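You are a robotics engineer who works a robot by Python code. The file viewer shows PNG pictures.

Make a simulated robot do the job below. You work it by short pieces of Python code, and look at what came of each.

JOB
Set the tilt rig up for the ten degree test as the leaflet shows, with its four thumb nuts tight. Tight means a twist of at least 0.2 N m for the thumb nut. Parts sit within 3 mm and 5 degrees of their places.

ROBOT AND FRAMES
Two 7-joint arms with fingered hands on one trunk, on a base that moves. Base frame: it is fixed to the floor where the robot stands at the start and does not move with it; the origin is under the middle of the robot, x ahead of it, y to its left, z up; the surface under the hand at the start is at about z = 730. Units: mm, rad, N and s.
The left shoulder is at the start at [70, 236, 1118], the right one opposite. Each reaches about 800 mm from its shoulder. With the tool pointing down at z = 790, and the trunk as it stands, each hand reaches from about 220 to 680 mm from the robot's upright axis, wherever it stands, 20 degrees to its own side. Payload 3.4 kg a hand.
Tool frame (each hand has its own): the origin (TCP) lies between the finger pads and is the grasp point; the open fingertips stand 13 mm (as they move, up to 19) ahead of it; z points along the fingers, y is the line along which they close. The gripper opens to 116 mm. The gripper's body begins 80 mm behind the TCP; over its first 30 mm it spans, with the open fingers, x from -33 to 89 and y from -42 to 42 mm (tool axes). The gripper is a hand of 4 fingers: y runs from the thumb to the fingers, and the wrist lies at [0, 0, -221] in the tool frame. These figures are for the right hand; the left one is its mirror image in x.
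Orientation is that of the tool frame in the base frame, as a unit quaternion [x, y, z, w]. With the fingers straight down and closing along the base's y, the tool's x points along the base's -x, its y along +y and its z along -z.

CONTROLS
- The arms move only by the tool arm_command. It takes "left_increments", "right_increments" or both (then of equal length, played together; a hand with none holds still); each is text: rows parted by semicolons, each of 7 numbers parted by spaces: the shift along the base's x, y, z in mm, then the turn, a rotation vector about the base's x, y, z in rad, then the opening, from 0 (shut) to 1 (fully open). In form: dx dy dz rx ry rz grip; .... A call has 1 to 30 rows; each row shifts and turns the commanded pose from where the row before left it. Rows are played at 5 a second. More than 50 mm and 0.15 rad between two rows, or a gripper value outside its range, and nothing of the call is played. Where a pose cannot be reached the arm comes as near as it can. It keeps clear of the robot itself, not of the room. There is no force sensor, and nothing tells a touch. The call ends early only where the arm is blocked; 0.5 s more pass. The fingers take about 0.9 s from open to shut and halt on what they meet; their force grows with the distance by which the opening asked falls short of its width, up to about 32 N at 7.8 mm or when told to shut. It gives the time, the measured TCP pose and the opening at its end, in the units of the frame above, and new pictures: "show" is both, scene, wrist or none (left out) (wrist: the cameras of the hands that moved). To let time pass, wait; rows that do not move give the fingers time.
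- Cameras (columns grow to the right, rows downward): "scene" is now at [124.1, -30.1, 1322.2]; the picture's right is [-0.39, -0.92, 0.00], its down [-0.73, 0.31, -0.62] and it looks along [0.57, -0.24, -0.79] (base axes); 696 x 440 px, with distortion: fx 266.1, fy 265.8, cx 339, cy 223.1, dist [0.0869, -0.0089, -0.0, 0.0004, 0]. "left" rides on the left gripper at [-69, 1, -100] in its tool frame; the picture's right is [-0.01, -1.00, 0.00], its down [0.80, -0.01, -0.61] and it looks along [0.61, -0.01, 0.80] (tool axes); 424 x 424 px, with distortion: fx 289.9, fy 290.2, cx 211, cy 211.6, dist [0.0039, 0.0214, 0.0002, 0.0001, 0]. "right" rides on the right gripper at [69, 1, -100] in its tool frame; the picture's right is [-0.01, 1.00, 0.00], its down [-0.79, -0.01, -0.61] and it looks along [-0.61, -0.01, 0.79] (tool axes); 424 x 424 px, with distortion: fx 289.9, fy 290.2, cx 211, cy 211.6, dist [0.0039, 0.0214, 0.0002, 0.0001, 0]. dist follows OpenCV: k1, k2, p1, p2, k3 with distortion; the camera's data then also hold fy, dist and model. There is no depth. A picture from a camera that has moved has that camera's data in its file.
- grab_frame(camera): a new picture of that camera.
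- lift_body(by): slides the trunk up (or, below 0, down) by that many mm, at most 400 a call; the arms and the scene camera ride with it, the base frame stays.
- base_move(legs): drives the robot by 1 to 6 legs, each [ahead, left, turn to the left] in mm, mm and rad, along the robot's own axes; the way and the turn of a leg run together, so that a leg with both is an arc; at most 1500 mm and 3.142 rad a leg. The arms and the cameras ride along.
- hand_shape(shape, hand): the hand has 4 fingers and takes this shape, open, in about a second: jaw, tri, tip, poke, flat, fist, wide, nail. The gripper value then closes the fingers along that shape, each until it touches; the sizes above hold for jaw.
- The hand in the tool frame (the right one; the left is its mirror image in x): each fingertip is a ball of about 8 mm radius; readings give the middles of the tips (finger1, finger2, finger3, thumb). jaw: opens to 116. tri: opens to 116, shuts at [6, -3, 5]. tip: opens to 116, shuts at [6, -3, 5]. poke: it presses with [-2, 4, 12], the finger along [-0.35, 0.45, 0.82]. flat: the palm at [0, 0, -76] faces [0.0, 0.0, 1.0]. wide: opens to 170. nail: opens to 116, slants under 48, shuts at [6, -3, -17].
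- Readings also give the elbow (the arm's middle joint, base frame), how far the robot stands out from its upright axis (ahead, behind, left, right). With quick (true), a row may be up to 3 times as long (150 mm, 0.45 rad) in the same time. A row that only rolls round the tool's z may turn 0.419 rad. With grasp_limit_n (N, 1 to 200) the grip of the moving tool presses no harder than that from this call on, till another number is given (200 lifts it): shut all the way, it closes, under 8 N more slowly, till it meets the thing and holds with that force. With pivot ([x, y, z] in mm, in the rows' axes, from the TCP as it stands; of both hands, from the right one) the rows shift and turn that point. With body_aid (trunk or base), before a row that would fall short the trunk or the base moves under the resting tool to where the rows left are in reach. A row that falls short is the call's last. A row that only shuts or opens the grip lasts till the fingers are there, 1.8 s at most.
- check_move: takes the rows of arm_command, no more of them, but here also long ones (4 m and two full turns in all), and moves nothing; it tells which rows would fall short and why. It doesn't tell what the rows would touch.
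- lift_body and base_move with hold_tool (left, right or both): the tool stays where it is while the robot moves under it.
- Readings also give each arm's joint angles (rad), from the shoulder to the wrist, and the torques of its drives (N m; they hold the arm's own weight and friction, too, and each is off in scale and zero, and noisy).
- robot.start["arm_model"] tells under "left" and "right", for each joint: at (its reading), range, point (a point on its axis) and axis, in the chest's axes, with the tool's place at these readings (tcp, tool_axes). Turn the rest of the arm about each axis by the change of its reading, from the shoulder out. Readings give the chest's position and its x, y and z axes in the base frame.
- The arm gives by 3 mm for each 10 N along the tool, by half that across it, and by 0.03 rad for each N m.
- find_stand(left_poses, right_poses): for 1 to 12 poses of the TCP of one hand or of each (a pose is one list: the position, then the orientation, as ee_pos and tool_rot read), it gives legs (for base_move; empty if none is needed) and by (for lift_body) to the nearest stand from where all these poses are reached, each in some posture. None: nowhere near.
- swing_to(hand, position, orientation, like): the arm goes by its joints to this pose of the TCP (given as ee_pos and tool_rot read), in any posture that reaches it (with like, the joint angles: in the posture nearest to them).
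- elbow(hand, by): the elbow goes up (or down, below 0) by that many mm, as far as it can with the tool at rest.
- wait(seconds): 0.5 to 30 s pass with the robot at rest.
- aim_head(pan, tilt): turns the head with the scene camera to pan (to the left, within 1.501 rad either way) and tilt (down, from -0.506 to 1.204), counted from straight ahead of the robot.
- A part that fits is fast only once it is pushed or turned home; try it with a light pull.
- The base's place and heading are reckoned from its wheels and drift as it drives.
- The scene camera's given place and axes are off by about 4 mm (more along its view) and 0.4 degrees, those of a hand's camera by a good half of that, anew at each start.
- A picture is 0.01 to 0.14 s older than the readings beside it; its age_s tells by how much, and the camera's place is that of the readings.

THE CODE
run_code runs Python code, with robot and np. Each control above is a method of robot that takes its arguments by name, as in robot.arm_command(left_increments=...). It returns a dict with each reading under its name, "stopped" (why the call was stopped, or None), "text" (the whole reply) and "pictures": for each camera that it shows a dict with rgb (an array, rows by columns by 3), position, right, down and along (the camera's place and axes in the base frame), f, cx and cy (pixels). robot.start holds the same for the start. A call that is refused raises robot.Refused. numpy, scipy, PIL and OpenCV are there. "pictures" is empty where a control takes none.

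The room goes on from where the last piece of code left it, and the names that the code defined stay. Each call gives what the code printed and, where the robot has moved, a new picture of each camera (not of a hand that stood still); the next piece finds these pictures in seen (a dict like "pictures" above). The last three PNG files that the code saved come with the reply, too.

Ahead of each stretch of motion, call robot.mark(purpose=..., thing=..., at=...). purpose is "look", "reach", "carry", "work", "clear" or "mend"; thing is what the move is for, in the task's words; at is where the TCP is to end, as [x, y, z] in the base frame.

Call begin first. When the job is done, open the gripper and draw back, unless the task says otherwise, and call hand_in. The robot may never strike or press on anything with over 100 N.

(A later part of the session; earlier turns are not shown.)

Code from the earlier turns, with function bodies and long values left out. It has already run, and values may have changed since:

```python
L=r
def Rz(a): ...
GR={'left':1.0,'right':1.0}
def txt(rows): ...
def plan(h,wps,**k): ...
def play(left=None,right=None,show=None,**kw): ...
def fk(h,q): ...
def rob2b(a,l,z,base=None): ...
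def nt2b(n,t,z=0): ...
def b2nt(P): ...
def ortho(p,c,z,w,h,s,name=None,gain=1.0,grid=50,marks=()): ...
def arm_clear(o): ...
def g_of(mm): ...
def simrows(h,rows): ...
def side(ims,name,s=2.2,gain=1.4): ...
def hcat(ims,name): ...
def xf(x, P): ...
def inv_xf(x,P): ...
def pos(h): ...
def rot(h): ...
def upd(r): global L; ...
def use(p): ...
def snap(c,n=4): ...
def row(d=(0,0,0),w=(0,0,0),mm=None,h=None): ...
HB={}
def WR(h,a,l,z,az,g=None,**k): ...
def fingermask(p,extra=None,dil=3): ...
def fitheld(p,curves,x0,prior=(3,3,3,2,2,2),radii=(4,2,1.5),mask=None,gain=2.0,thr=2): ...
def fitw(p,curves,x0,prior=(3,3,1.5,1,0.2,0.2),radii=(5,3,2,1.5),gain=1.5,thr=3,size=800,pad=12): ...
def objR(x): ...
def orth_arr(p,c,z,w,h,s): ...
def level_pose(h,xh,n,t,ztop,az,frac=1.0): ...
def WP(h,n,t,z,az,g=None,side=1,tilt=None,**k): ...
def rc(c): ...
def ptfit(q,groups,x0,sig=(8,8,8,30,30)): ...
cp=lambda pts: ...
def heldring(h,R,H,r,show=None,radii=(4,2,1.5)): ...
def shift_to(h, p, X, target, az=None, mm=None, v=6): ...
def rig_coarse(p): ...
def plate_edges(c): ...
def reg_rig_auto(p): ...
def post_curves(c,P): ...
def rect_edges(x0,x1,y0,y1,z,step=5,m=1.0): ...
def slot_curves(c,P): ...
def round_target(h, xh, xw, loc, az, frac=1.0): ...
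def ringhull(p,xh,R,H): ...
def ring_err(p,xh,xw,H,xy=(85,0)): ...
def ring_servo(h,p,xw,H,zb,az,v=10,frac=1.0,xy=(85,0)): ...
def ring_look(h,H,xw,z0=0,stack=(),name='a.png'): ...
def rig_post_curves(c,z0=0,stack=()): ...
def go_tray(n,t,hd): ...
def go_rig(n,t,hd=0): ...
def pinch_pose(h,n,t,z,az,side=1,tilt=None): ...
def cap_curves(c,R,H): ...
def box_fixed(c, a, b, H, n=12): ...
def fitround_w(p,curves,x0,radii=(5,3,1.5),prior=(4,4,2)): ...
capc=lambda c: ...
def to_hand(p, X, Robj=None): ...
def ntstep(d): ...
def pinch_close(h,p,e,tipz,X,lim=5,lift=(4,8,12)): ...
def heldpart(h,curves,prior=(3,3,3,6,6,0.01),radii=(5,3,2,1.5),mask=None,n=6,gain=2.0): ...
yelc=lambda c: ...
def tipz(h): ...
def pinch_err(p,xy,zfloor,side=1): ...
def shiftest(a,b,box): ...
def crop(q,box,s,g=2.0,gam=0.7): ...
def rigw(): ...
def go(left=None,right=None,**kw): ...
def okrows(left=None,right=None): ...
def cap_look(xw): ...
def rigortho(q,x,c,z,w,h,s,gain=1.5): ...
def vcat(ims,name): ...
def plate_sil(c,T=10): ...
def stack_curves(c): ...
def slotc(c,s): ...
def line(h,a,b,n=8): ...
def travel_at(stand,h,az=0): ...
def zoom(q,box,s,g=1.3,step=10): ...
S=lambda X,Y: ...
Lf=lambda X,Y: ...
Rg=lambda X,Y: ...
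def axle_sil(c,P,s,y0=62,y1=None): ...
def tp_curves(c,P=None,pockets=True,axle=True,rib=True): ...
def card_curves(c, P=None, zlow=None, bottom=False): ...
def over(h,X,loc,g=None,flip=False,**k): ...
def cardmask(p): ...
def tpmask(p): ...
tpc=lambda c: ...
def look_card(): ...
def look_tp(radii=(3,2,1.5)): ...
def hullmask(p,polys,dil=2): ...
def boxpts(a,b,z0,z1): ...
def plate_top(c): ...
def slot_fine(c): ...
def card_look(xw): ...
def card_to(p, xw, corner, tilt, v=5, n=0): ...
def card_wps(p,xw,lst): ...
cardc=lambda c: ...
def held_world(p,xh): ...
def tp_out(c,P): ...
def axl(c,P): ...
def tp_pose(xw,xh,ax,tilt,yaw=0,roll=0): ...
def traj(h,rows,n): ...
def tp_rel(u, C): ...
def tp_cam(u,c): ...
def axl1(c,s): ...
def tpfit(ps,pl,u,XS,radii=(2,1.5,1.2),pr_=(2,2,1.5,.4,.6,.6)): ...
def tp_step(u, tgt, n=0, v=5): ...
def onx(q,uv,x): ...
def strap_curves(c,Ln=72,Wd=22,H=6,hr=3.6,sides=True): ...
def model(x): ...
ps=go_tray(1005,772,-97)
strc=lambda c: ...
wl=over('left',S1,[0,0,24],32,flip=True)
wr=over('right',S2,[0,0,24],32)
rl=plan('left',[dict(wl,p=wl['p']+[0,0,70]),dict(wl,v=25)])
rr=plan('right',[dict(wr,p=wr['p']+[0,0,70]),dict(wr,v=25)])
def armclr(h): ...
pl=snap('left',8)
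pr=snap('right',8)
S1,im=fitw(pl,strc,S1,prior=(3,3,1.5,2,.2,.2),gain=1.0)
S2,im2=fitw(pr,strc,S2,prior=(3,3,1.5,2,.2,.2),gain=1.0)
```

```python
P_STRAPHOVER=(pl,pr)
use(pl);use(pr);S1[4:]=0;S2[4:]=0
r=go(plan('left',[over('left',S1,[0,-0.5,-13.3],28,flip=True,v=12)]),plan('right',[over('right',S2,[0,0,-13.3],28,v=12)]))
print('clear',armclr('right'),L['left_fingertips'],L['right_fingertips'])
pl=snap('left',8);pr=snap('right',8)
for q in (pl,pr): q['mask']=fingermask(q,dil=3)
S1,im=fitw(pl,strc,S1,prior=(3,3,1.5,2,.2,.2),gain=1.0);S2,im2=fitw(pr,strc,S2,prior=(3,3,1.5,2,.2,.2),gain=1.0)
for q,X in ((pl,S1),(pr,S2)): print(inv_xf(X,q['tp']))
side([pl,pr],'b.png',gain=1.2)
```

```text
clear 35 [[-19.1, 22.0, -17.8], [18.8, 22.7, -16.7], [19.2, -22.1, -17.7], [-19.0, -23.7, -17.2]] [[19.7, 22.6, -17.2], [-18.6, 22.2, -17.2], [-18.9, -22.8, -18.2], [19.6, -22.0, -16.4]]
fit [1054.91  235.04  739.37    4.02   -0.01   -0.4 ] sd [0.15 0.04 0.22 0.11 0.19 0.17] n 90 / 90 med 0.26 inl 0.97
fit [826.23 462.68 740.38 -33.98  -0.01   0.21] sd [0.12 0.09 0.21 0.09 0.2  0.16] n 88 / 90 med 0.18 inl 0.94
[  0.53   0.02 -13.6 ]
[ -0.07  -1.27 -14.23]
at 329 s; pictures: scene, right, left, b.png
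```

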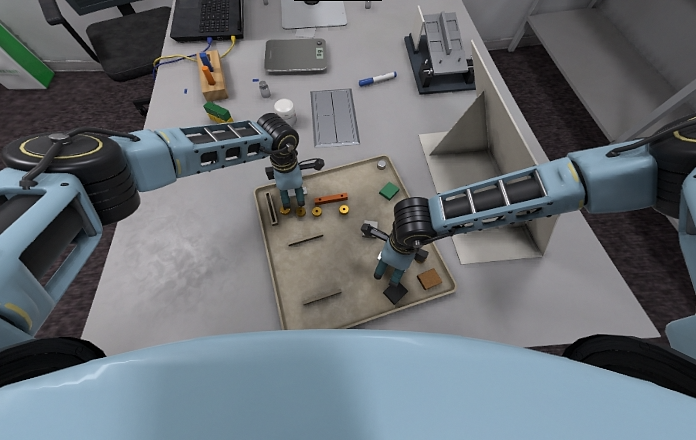

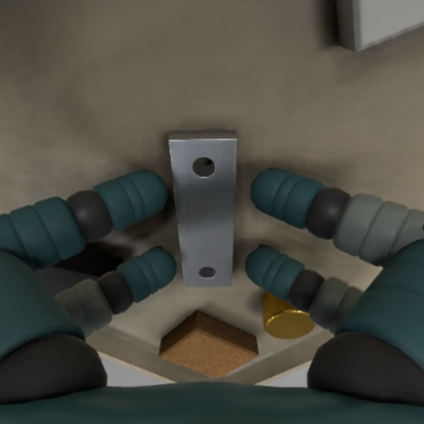

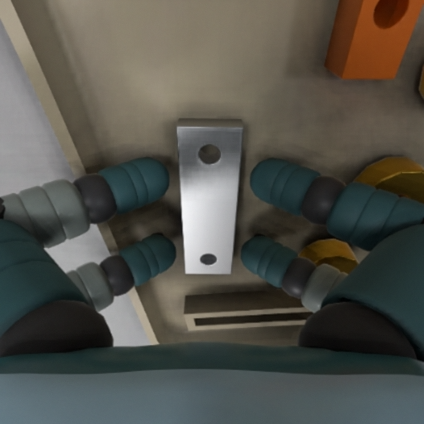

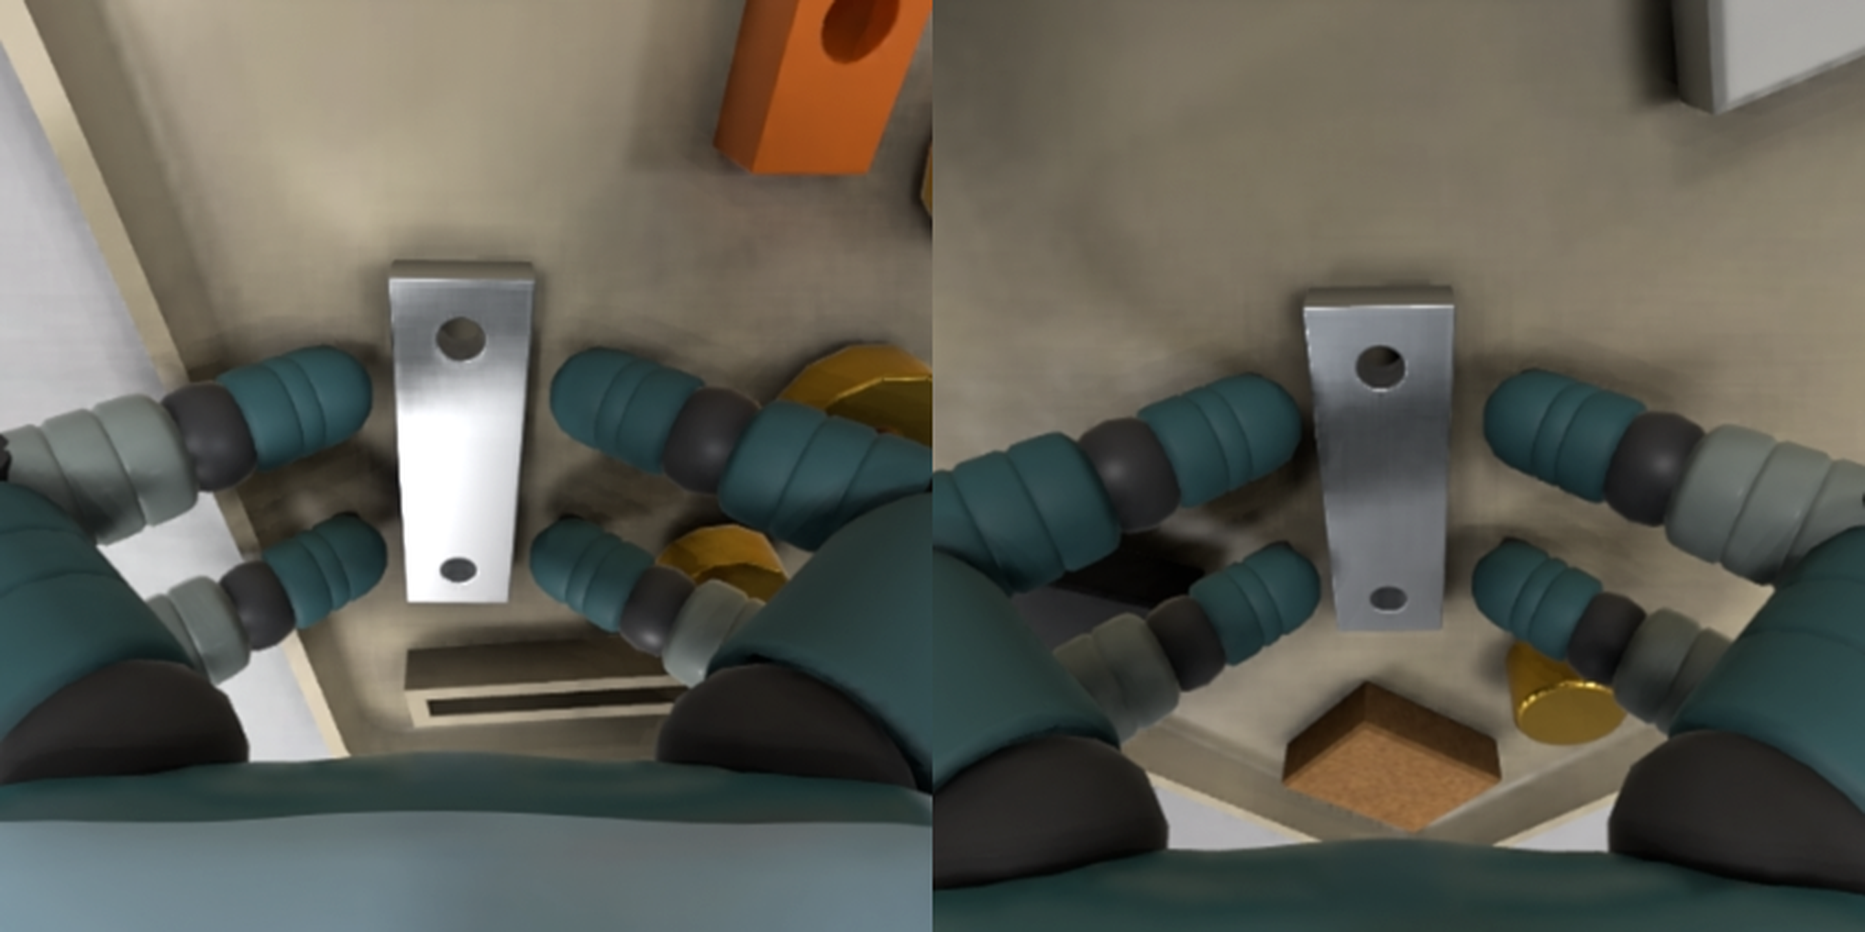

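```python
HB['left']=to_hand(pl,xf(S1,[[0,0,0]])[0],objR(S1));HB['right']=to_hand(pr,xf(S2,[[0,0,0]])[0],objR(S2));print(HB)
r=play(left=[row((0,0,-2.6),h='left'),row(h='left'),row(mm=0),row(mm=0)],right=[row(objR(S2).apply([0,1.1,-2.0]),h='right'),row(h='right'),row(mm=0),row(mm=0)],grasp_limit_n=5)
robot.mark(purpose='carry',thing='straps',at=list(map(float,rob2b(400,200,1060))))
r=play(left=[row((0,0,8),h='left')]*4,right=[row((0,0,8),h='right')]*4)
print(L['left_fingertips'],L['right_fingertips'])
def look_strap(h,radii=(4,2,1.5)):
    p=snap(h,8);HB[h],im=fitheld(p,strc,HB[h],prior=(2,2,3,4,3,2),radii=radii,mask=fingermask(p,dil=2),gain=1.1);return p,im
HB['left'][2]=HB['right'][2]=-15.5;HB['right'][1]=0
pl,im=look_strap('left');pr,im2=look_strap('right');side([pl,pr],'b.png',gain=1.2)
```

```text
{'left': array([ -0.59,  -0.  , -13.6 ,  -0.09,   0.26,   0.21]), 'right': array([  0.15,  -1.23, -14.23,   0.17,  -0.33,  -0.26])}
[[-19.2, 17.2, -17.7], [19.3, 17.0, -18.0], [18.8, -17.3, -17.6], [-19.4, -17.0, -18.6]] [[18.8, 16.5, -18.0], [-18.5, 17.5, -18.5], [-19.1, -17.5, -18.4], [19.0, -16.7, -17.7]]
fit [ -0.26   0.22 -14.15  -0.31   1.03   0.43] sd [0.22 0.05 0.35 0.99 0.32 0.12] n 69 / 90 med 0.21 inl 0.96
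fit [ -0.13   0.4  -16.17  -0.04  -0.85   0.11] sd [0.25 0.04 0.35 0.78 0.3  0.11] n 68 / 90 med 0.15 inl 0.96
at 332 s; pictures: scene, right, left, b.png
```

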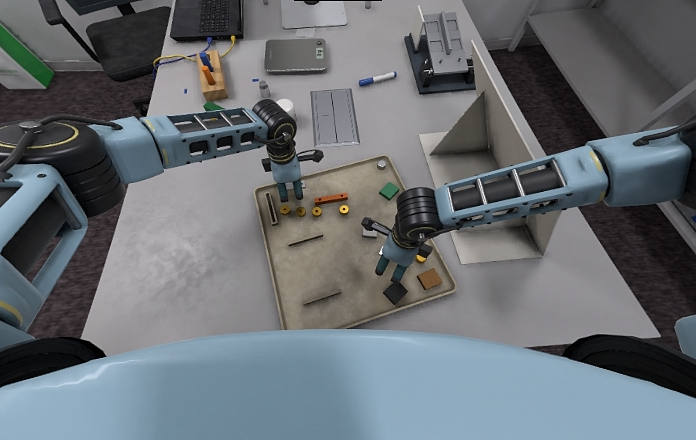

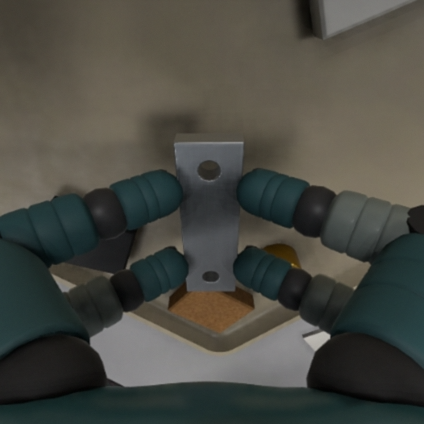

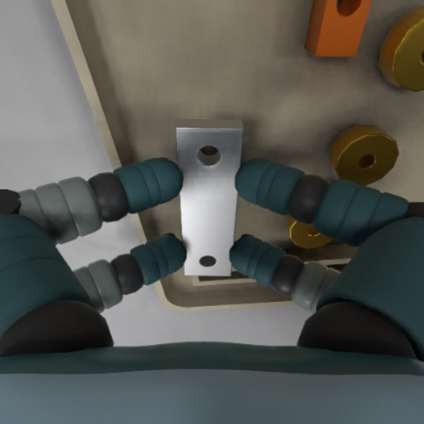

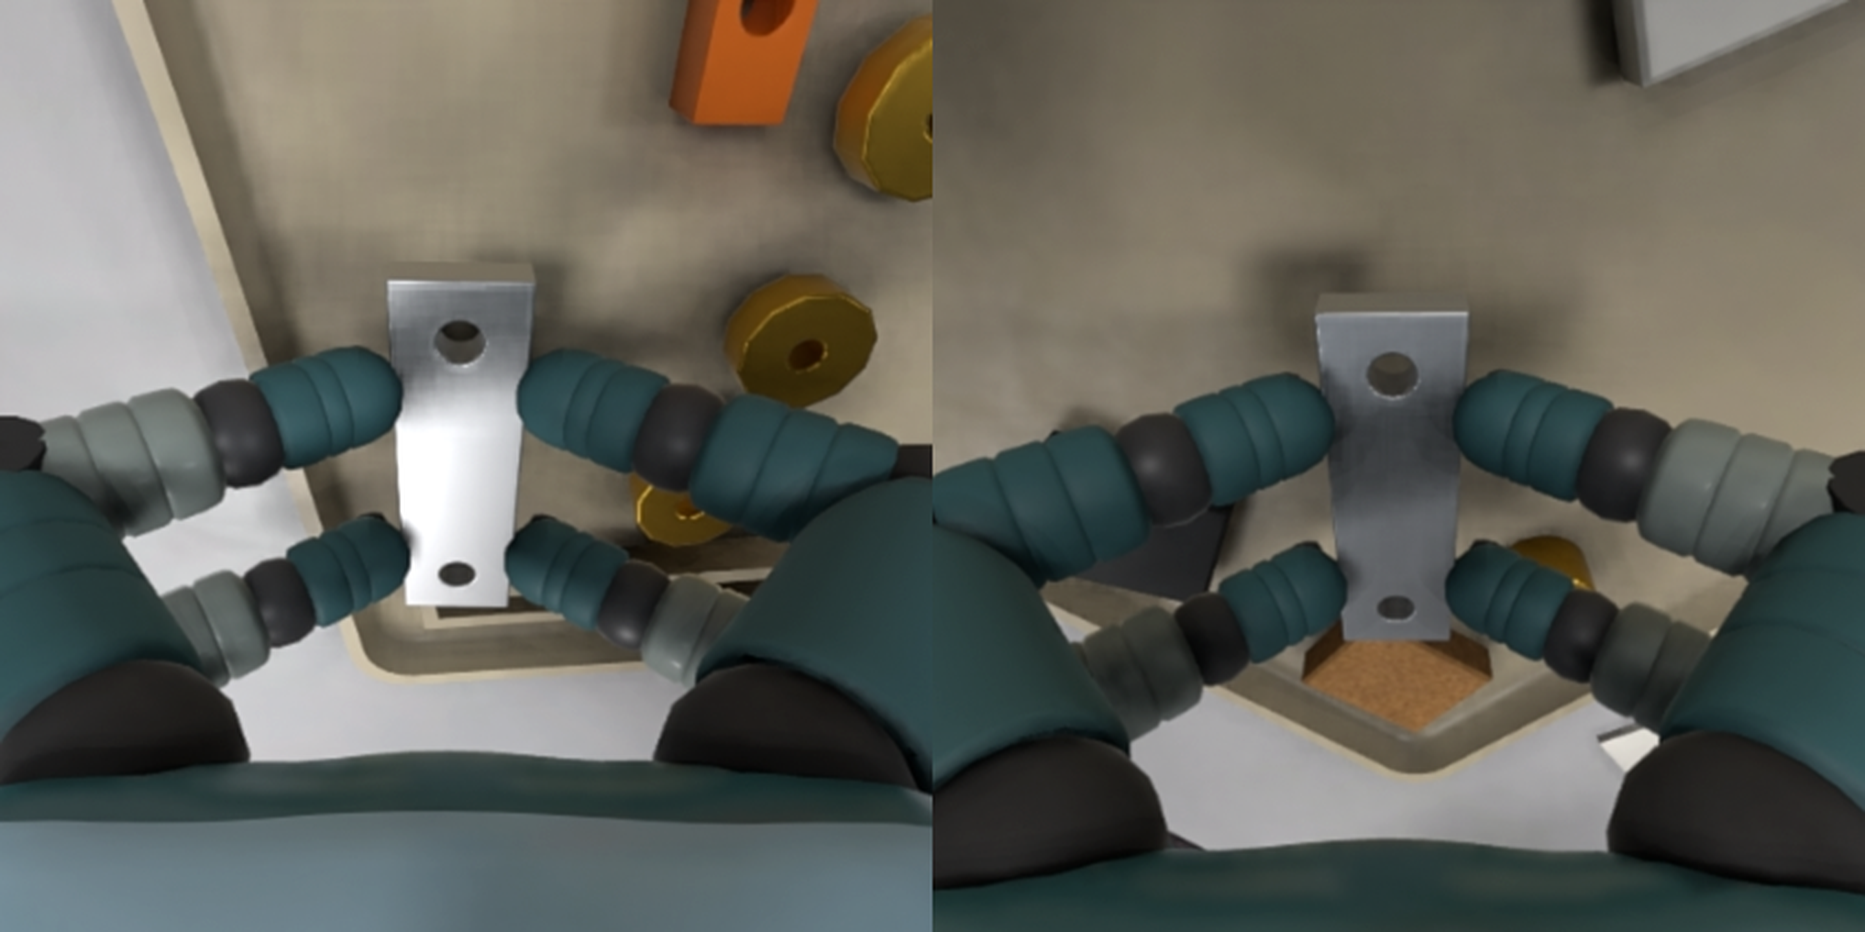

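```python
r=play(left=[row(mm=0)]*3,right=[row(mm=0)]*3,grasp_limit_n=12)
print(L['left_fingertips'],L['right_fingertips'])
pl,im=look_strap('left');pr,im2=look_strap('right')
hcat([zoom(pl,(140,110,280,290),5.5,1.3,20),zoom(pr,(140,120,280,300),5.5,1.8,20)],'b.png')
```

```text
[[-19.3, 16.4, -19.7], [19.1, 15.2, -18.6], [18.8, -15.6, -18.6], [-18.8, -15.7, -19.3]] [[18.9, 16.5, -18.0], [-18.5, 15.5, -17.4], [-18.4, -16.3, -17.7], [19.7, -15.8, -18.0]]
fit [ -0.32   0.18 -14.41  -0.99   1.01   0.45] sd [0.22 0.05 0.35 0.91 0.31 0.12] n 67 / 90 med 0.15 inl 0.93
fit [ -0.23   0.32 -16.03   0.6   -0.72   0.07] sd [0.25 0.05 0.36 0.82 0.31 0.11] n 68 / 90 med 0.17 inl 0.9
at 333 s; pictures: scene, b.png
```

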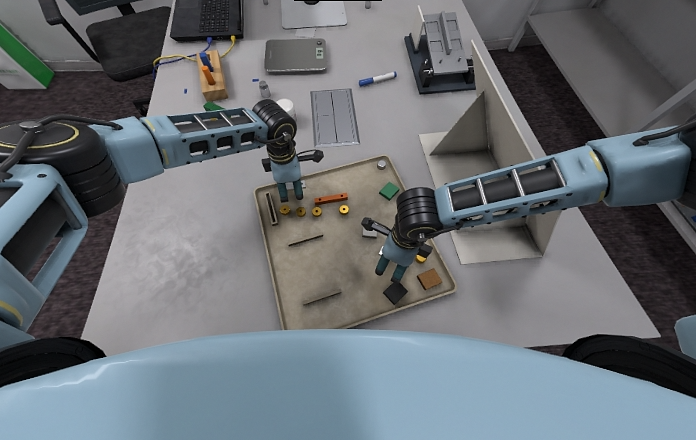

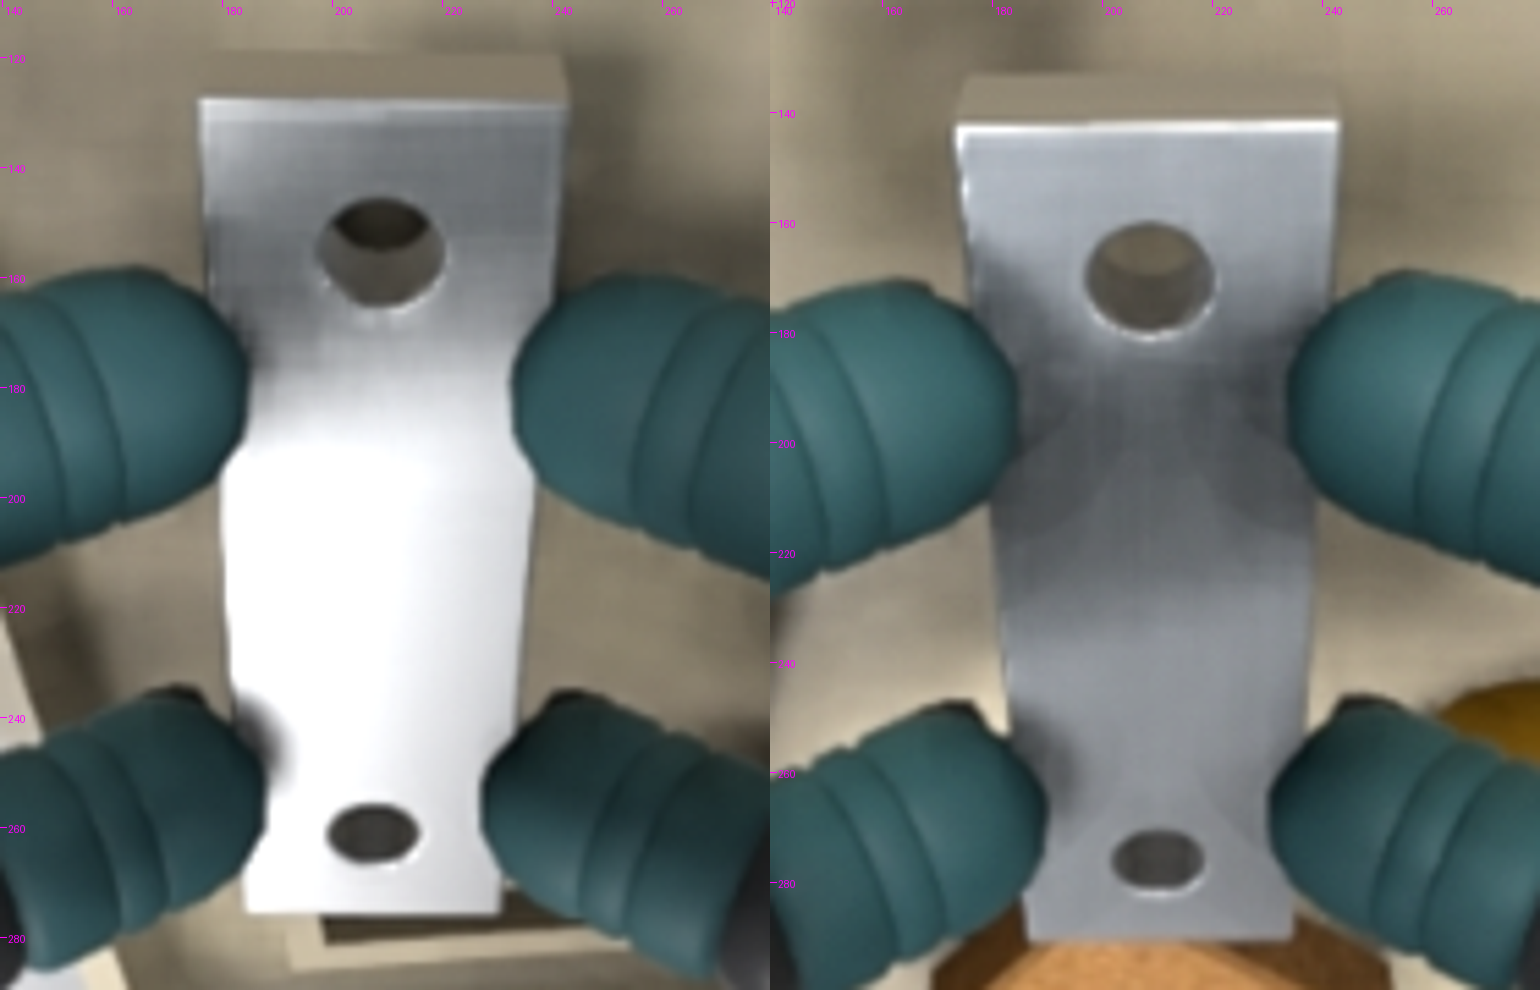

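```python
pa,pb=snap('left',12),snap('right',12)
upd(robot.wait(seconds=3));pl,pr=snap('left',12),snap('right',12)
print('L',shiftest(pa,pl,(194,143,224,168)),shiftest(pa,pl,(196,252,218,270)),shiftest(pa,pl,(170,168,192,196)),shiftest(pa,pl,(226,168,248,196)))
print('R',shiftest(pb,pr,(194,156,224,184)),shiftest(pb,pr,(198,266,222,286)),shiftest(pb,pr,(170,180,192,208)),shiftest(pb,pr,(226,180,248,208)))
pa,pb=pl,pr
```

```text
L (array([-0., -0.], dtype=float32), 0.9998) (array([-0.  , -0.01], dtype=float32), 1.0) (array([ 0.03, -0.02], dtype=float32), 0.9999) (array([-0., -0.], dtype=float32), 0.9998)
R (array([-0.01,  0.01], dtype=float32), 0.9993) (array([ 0.  , -0.02], dtype=float32), 0.9997) (array([0.05, 0.01], dtype=float32), 0.9941) (array([-0.09, -0.1 ], dtype=float32), 0.9817)
at 336 s; pictures: scene
```

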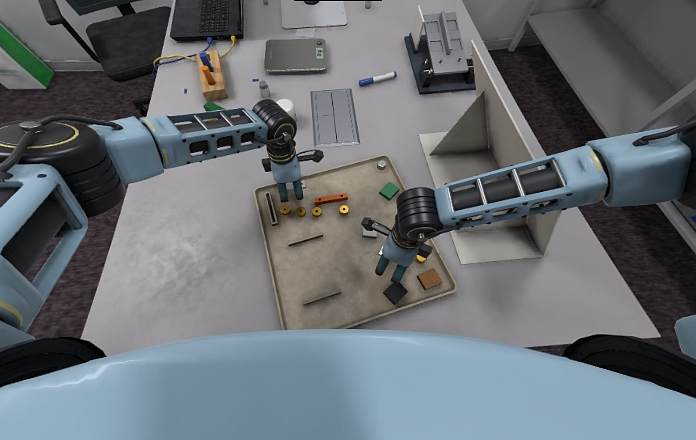

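```python
rl=plan('left',[dict(p=pos('left')+[0,0,70]),WR('left',400,200,1065,-85)]);rr=plan('right',[dict(p=pos('right')+[0,0,110]),WR('right',400,-200,1065,75)])
o=simrows('left',rl);o=simrows('right',rr)
r=go(rl,rr)
pl,im=look_strap('left');pr,im2=look_strap('right');print(L['left_fingertips'],L['right_fingertips'])
hcat([zoom(pl,(140,110,280,290),5.5,1.0,20),zoom(pr,(140,120,280,300),5.5,1.2,20)],'b.png')
```

```text
left rows 10 err 0.0/0.000 clr 380 q [ 1.77  0.99 -1.44  2.05 -1.33  1.78 -1.96] elb [1416.  476. 1216.]
right rows 10 err 0.0/0.000 clr 54 q [ 2.06  0.99 -1.77  2.06 -1.23  1.64 -1.83] elb [ 525.  595. 1256.]
fit [ -0.62   0.39 -14.39  -1.03   0.19   0.34] sd [1.8  0.84 1.88 3.88 2.57 1.82] n 3 / 90 med 0.1 inl 0.67
fit [ -0.88   0.9  -14.28   2.09  -0.59  -0.27] sd [0.67 0.16 0.95 2.4  0.79 0.42] n 7 / 90 med 0.06 inl 0.71
[[-18.9, 4.7, -18.4], [19.2, 5.1, -17.0], [18.5, -4.4, -17.5], [-19.2, -6.5, -17.5]] [[19.5, 4.6, -18.0], [-19.3, 4.7, -17.9], [-19.5, -5.2, -17.6], [19.1, -5.9, -18.1]]
at 339 s; pictures: scene, right, left, b.png
```

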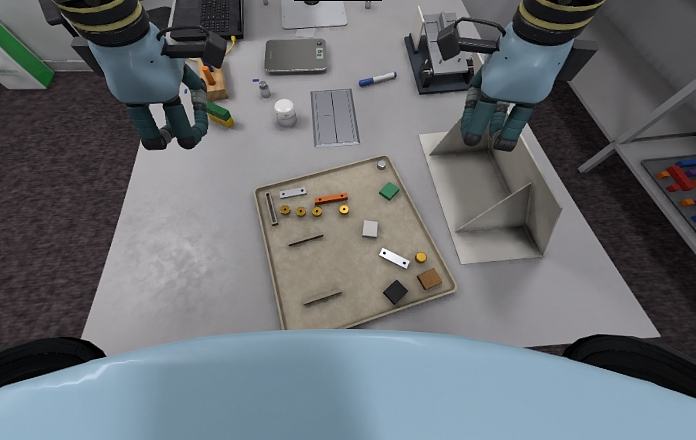

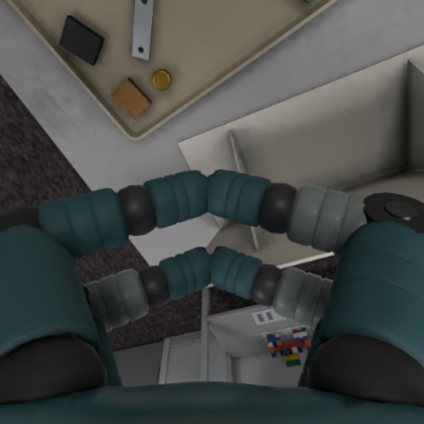

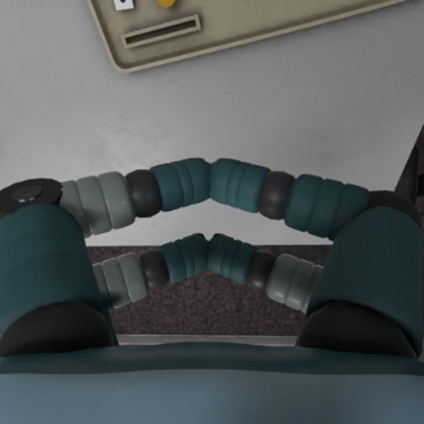

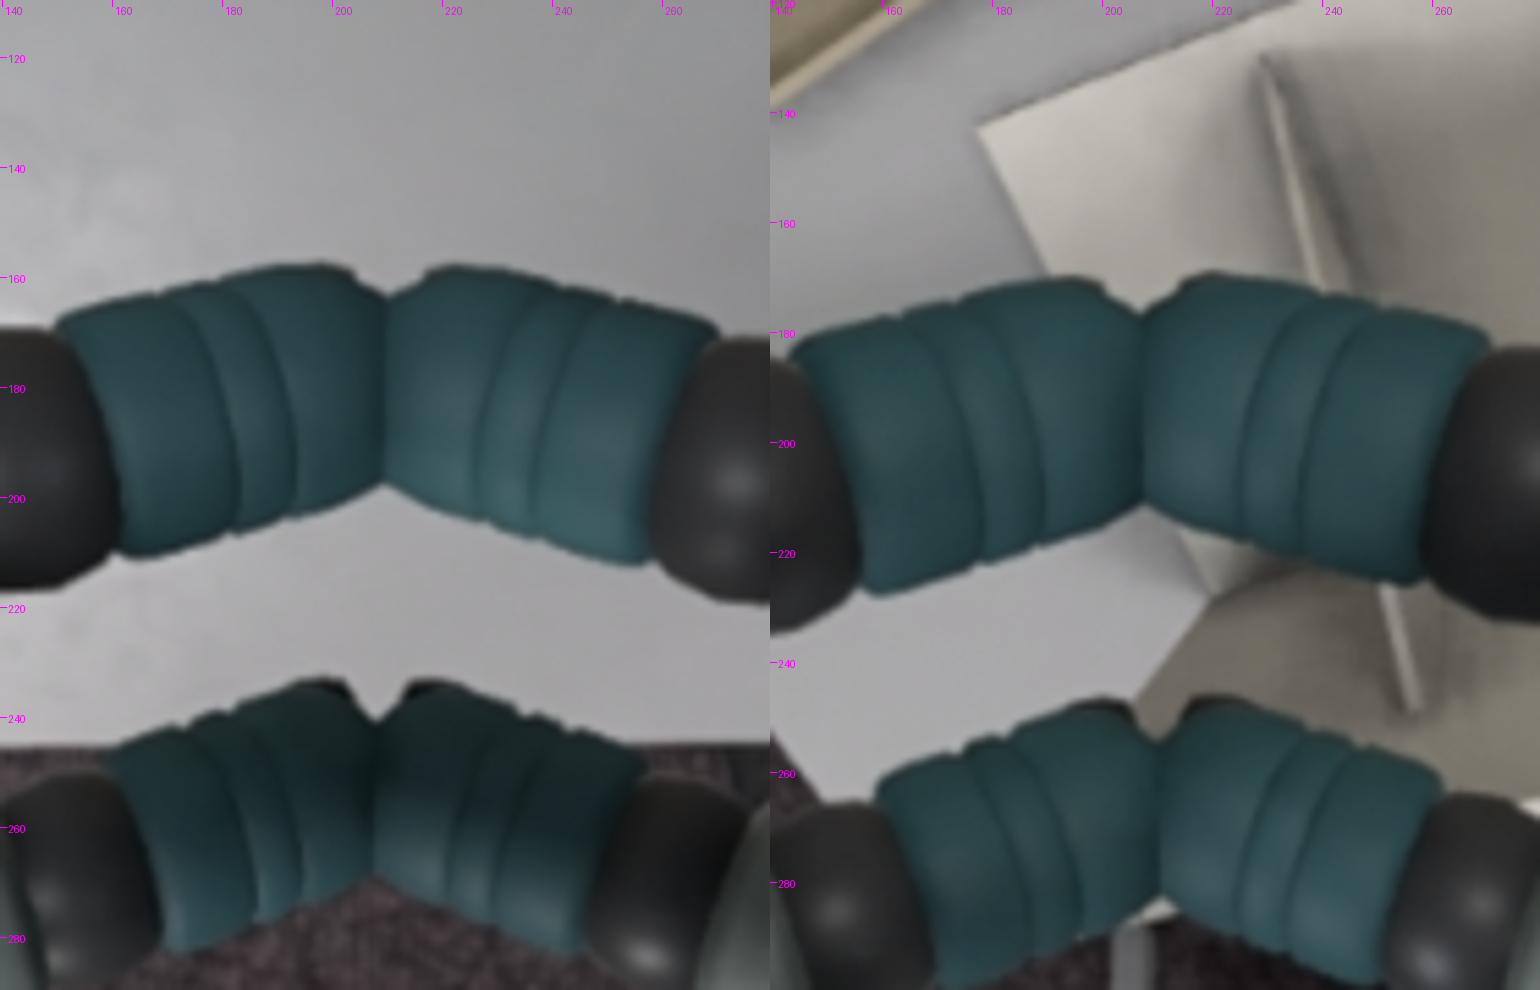

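```python
ps=snap('scene',12);pl=snap('left',8);pr=snap('right',8)
ortho(ps,(940,390),742,440,400,2.8,'a.png')
railc=lambda c:rect_edges(-44,44,-4,4,0,(20,3))
plt_,prt_=None,None
print(g_of(0),GR)
```

```text
0.0 {'left': 0.0, 'right': 0.0}
at 339 s; pictures: a.png
```

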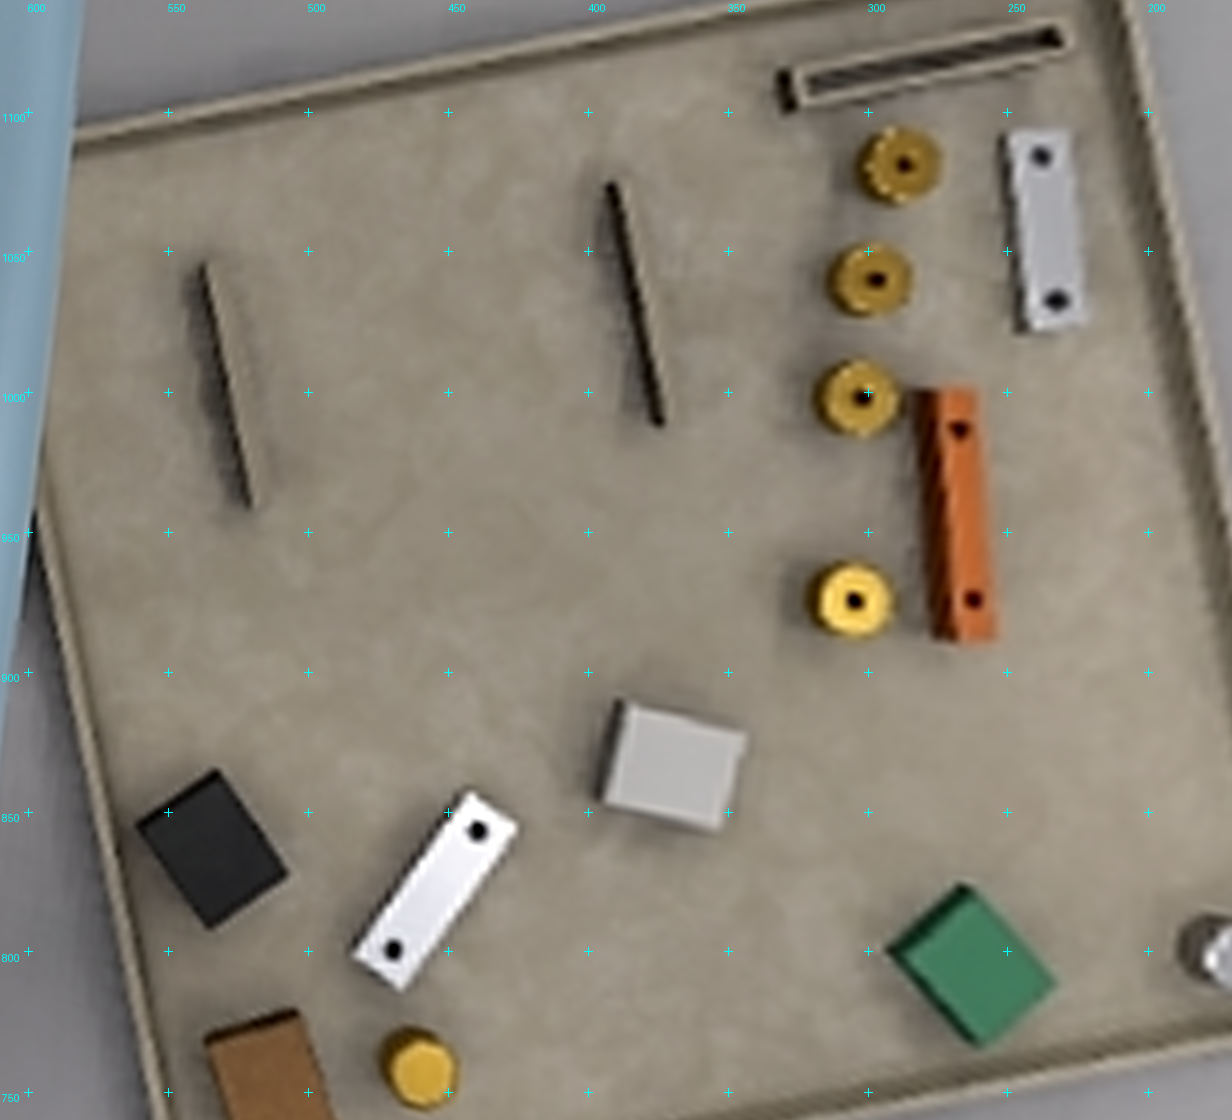

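```python
ps.pop('mask',None)
S1,im=fitw(ps,strc,np.array([1058.5,235.5,740.4,5.5]),prior=(3,3,.1,2,.01,.01),radii=(2,1.5));S2,im=fitw(ps,strc,np.array([822,454.5,740.4,-35.5]),prior=(3,3,.1,2,.01,.01),radii=(2,1.5))
RL1=np.array([1032.5,377.5,744.4,11.3,0,0]);RL2=np.array([1003.5,524.5,744.4,11.3,0,0])
def seqrows(h,ws):
    return plan(h,ws)
wl=[over('left',S1,[0,0,24],30,flip=True),over('left',S1,[0,0,-15],30,flip=True),over('left',S1,[0,0,15],30,flip=True),over('left',RL1,[0,0,10],30,flip=True),over('left',RL1,[0,0,-12],30,flip=True)]
wr=[over('right',S2,[0,0,24],30),over('right',S2,[0,0,-15],30),over('right',S2,[0,0,15],30),over('right',RL2,[0,0,10],30),over('right',RL2,[0,0,-12],30)]
def big(h,ws):
    p_=pos(h);R_=rot(h);o=[]
    for w in ws: o.append(np.r_[w['p']-p_,(w['R']*R_.inv()).as_rotvec(),w['g']]);p_=w['p'];R_=w['R']
    return o
print(robot.check_move(left_increments=txt(big('left',wl)),right_increments=txt(big('right',wr)))['text'][:700])
print(robot.check_move(right_increments=txt(big('right',wr)))['text'][:500])
```

```text
fit [1058.65  234.44  740.4     6.06    0.      0.  ] sd [0.29 0.24 0.1  0.59 0.01 0.01] n 89 / 90 med 0.1 inl 0.98
fit [821.51 453.99 740.4  -35.56   0.    -0.  ] sd [0.22 0.21 0.1  0.48 0.01 0.01] n 90 / 90 med 0.11 inl 1.0
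every row is in reach
left fingertips at the last pose, as now bent (base frame): [[940.0, 8.0, 750.0], [977.0, 1.0, 750.0], [979.0, 10.0, 751.0], [942.0, 19.0, 750.0]]
right fingertips at the last pose, as now bent (base frame): [[1008.0, 146.0, 750.0], [971.0, 154.0, 750.0], [973.0, 164.0, 750.0], [1010.0, 157.0, 750.0]]
every row is in reach
right fingertips at the last pose, as now bent (base frame): [[1008.0, 146.0, 750.0], [971.0, 154.0, 750.0], [973.0, 164.0, 750.0], [1010.0, 157.0, 750.0]]
at 339 s; pictures: scene
```

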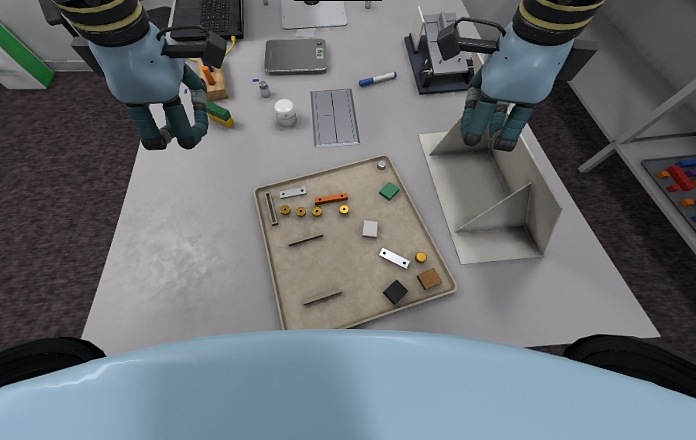

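```python
print(L['right_joint angles'])
robot.mark(purpose='mend',thing='straps',at=list(map(float,xf(S1,[[0,0,-15]])[0])))
wl=over('left',S1,[0,0,20],28,flip=True);wr=over('right',S2,[0,0,20],28)
mk=lambda:(plan('left',[dict(wl,p=wl['p']+[0,0,70]),dict(wl,v=25)]),plan('right',[dict(wr,p=wr['p']+[0,0,70]),dict(wr,v=25)]))
rl,rr=mk();o=simrows('right',rr)
if arm_clear(o)<58:
    r=upd(robot.elbow(hand='right',by=40));rl,rr=mk();o=simrows('right',rr)
r=go(rl,rr);print('clear',armclr('right'))
pl=snap('left',8);pr=snap('right',8)
for q in (pl,pr): q['mask']=fingermask(q,dil=3)
S1,im=fitw(pl,strc,S1,prior=(3,3,1.5,2,.2,.2),gain=1.0);S2,im2=fitw(pr,strc,S2,prior=(3,3,1.5,2,.2,.2),gain=1.0)
hcat([im,im2],'a.png')
```

```text
[2.054, 0.979, -1.754, 2.047, -1.234, 1.644, -1.822]
right rows 11 err 0.0/0.000 clr 49 q [ 1.47  0.7  -2.16  2.08 -2.    1.06 -1.12] elb [ 571.  524. 1141.]
right rows 11 err 0.0/0.000 clr 78 q [ 1.69  0.55 -2.4   2.09 -1.91  0.86 -1.03] elb [ 600.  498. 1186.]
clear 54
fit [1058.64  234.92  739.44    5.92   -0.     -0.15] sd [0.14 0.05 0.29 0.11 0.2  0.18] n 89 / 90 med 0.19 inl 0.98
fit [821.63 455.34 740.24 -35.46  -0.     0.04] sd [0.12 0.1  0.42 0.12 0.2  0.2 ] n 61 / 90 med 0.12 inl 0.84
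at 342 s; pictures: scene, right, left, a.png
```

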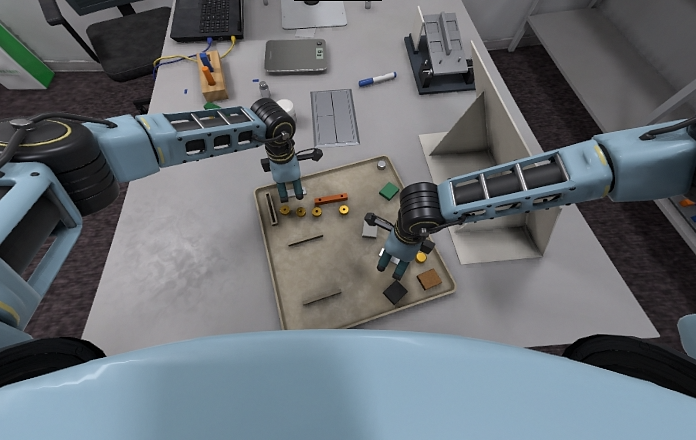

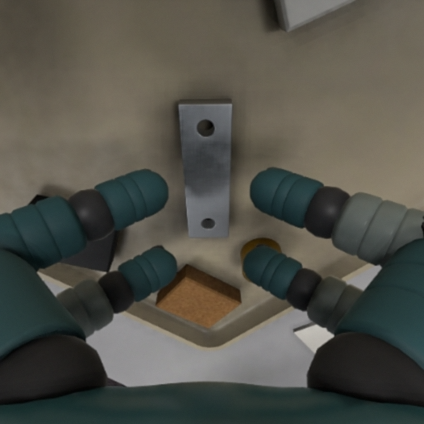

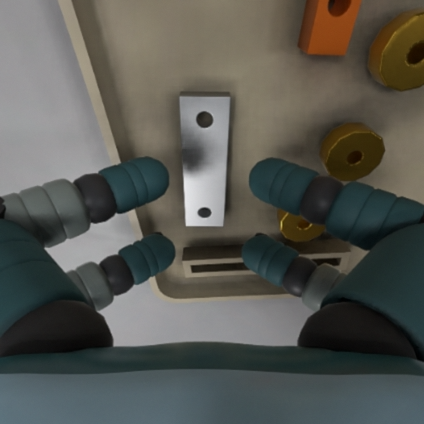

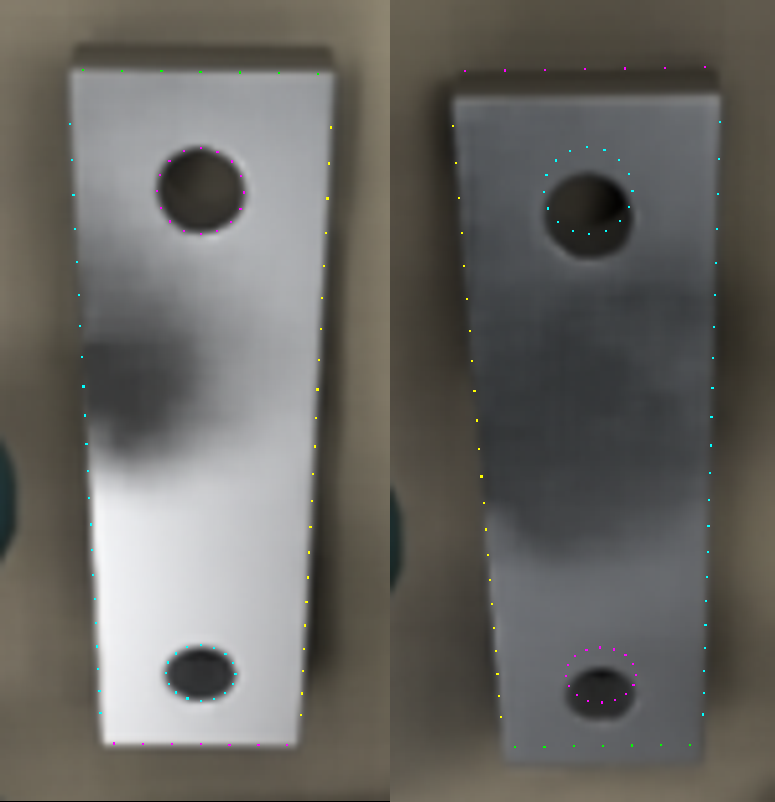

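```python
S2[:2]-=2*np.array([np.cos(np.radians(S2[3])),np.sin(np.radians(S2[3]))]);S2,im2=fitw(pr,strc,S2,prior=(3,3,1.5,2,.2,.2),gain=1.0,radii=(3,2,1.5))
use(pl);use(pr);S1[4:]=0;S2[4:]=0
r=go(plan('left',[over('left',S1,[0,-0.5,-11],28,flip=True,v=12),over('left',S1,[0,-0.5,-17],28,flip=True,v=4)]),plan('right',[over('right',S2,[0,0,-11],28,v=12),over('right',S2,[0,0,-17],28,v=4)]))
print('clear',armclr('right'),L['left_fingertips'],L['right_fingertips'])
pl=snap('left',8);pr=snap('right',8)
for q in (pl,pr): q['mask']=fingermask(q,dil=3)
S1,im=fitw(pl,strc,S1,prior=(3,3,1.5,2,.2,.2),gain=1.0);S2,im2=fitw(pr,strc,S2,prior=(3,3,1.5,2,.2,.2),gain=1.0)
for q,X in ((pl,S1),(pr,S2)): print(inv_xf(X,q['tp']))
hcat([im,im2],'a.png')
```

```text
fit [820.02 456.48 740.8  -35.51  -0.02   0.15] sd [0.11 0.09 0.28 0.1  0.2  0.18] n 85 / 90 med 0.14 inl 0.99
clear 35 [[-18.7, 21.9, -16.9], [19.6, 20.9, -17.1], [18.4, -22.1, -18.0], [-19.5, -21.8, -18.1]] [[18.4, 21.7, -16.5], [-19.0, 22.0, -18.0], [-18.4, -22.2, -18.4], [18.7, -20.8, -16.2]]
fit [1059.52  235.51  739.33    5.74   -0.01   -0.39] sd [0.15 0.04 0.22 0.1  0.19 0.16] n 90 / 90 med 0.23 inl 0.96
fit [821.04 455.32 740.28 -35.34  -0.01   0.26] sd [0.11 0.09 0.2  0.09 0.2  0.16] n 85 / 90 med 0.19 inl 0.94
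[ -0.5   -0.17 -15.15]
[ -0.24   0.69 -16.07]
at 344 s; pictures: scene, right, left, a.png
```

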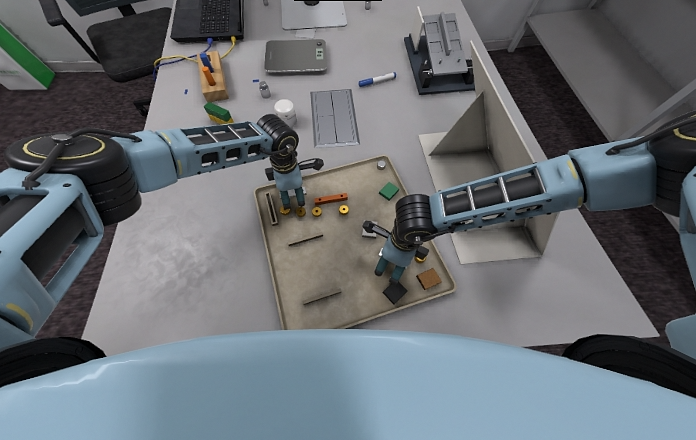

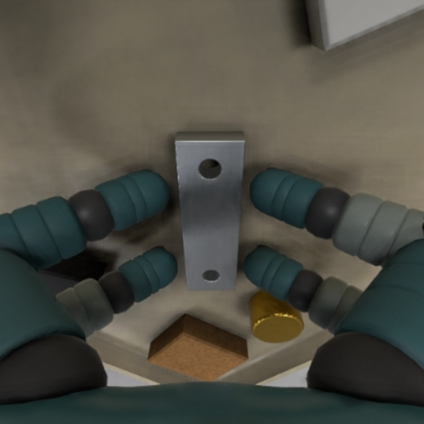

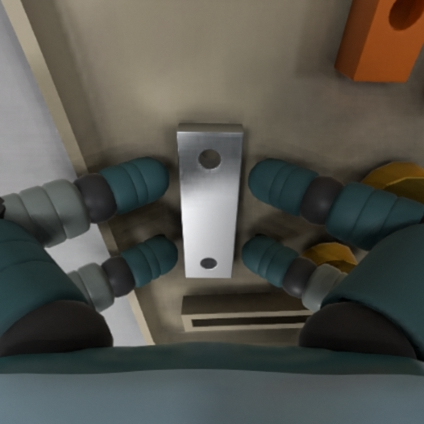

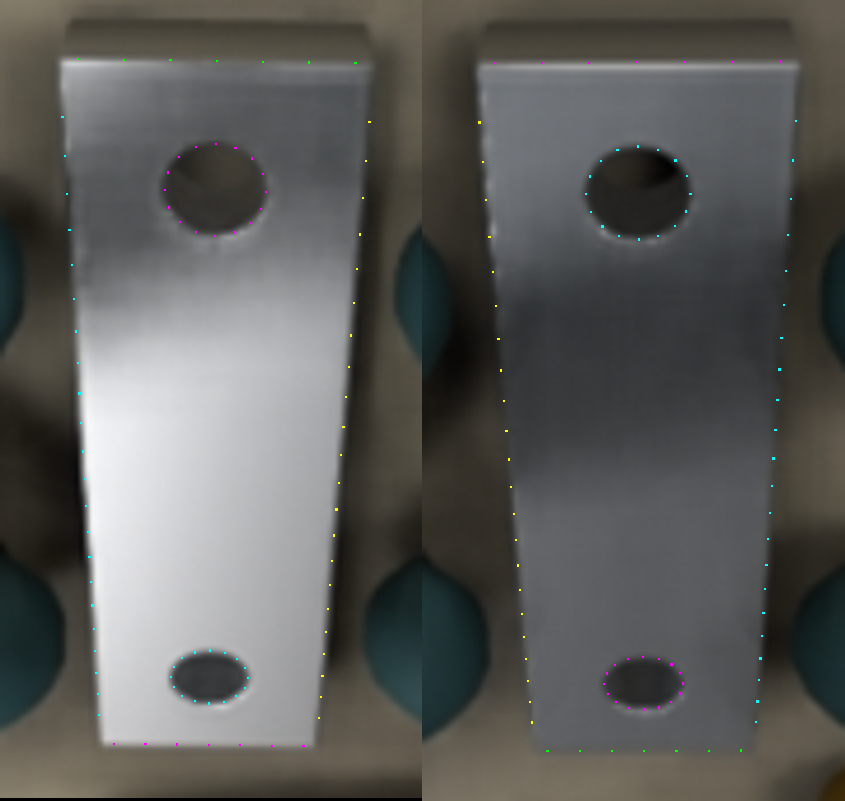

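```python
HB['left']=to_hand(pl,xf(S1,[[0,0,0]])[0],objR(S1));HB['right']=to_hand(pr,xf(S2,[[0,0,0]])[0],objR(S2))
r=play(left=[row((0,0,-0.8),mm=0),row(mm=0),row(mm=0)],right=[row((0,0,-0.8),mm=0),row(mm=0),row(mm=0)],grasp_limit_n=4)
r=play(left=[row((0,0,8),h='left')]*3,right=[row((0,0,8),h='right')]*3)
print(L['left_fingertips'],L['right_fingertips'])
pl,im=look_strap('left');pr,im2=look_strap('right');side([pl,pr],'b.png',gain=1.2)
```

```text
[[-20.1, 17.3, -18.2], [19.6, 16.7, -17.7], [19.1, -18.6, -18.1], [-18.5, -17.0, -18.3]] [[19.0, 18.6, -18.0], [-19.6, 17.4, -18.3], [-19.0, -17.4, -18.1], [19.9, -16.6, -18.9]]
fit [  0.83  -0.04 -14.91  -0.68   0.97  -0.79] sd [0.2  0.04 0.31 0.88 0.27 0.11] n 72 / 90 med 0.14 inl 0.97
fit [ -0.16   0.45 -15.96  -0.09  -1.23   0.22] sd [0.21 0.04 0.3  0.87 0.26 0.1 ] n 71 / 90 med 0.18 inl 0.94
at 346 s; pictures: scene, right, left, b.png
```

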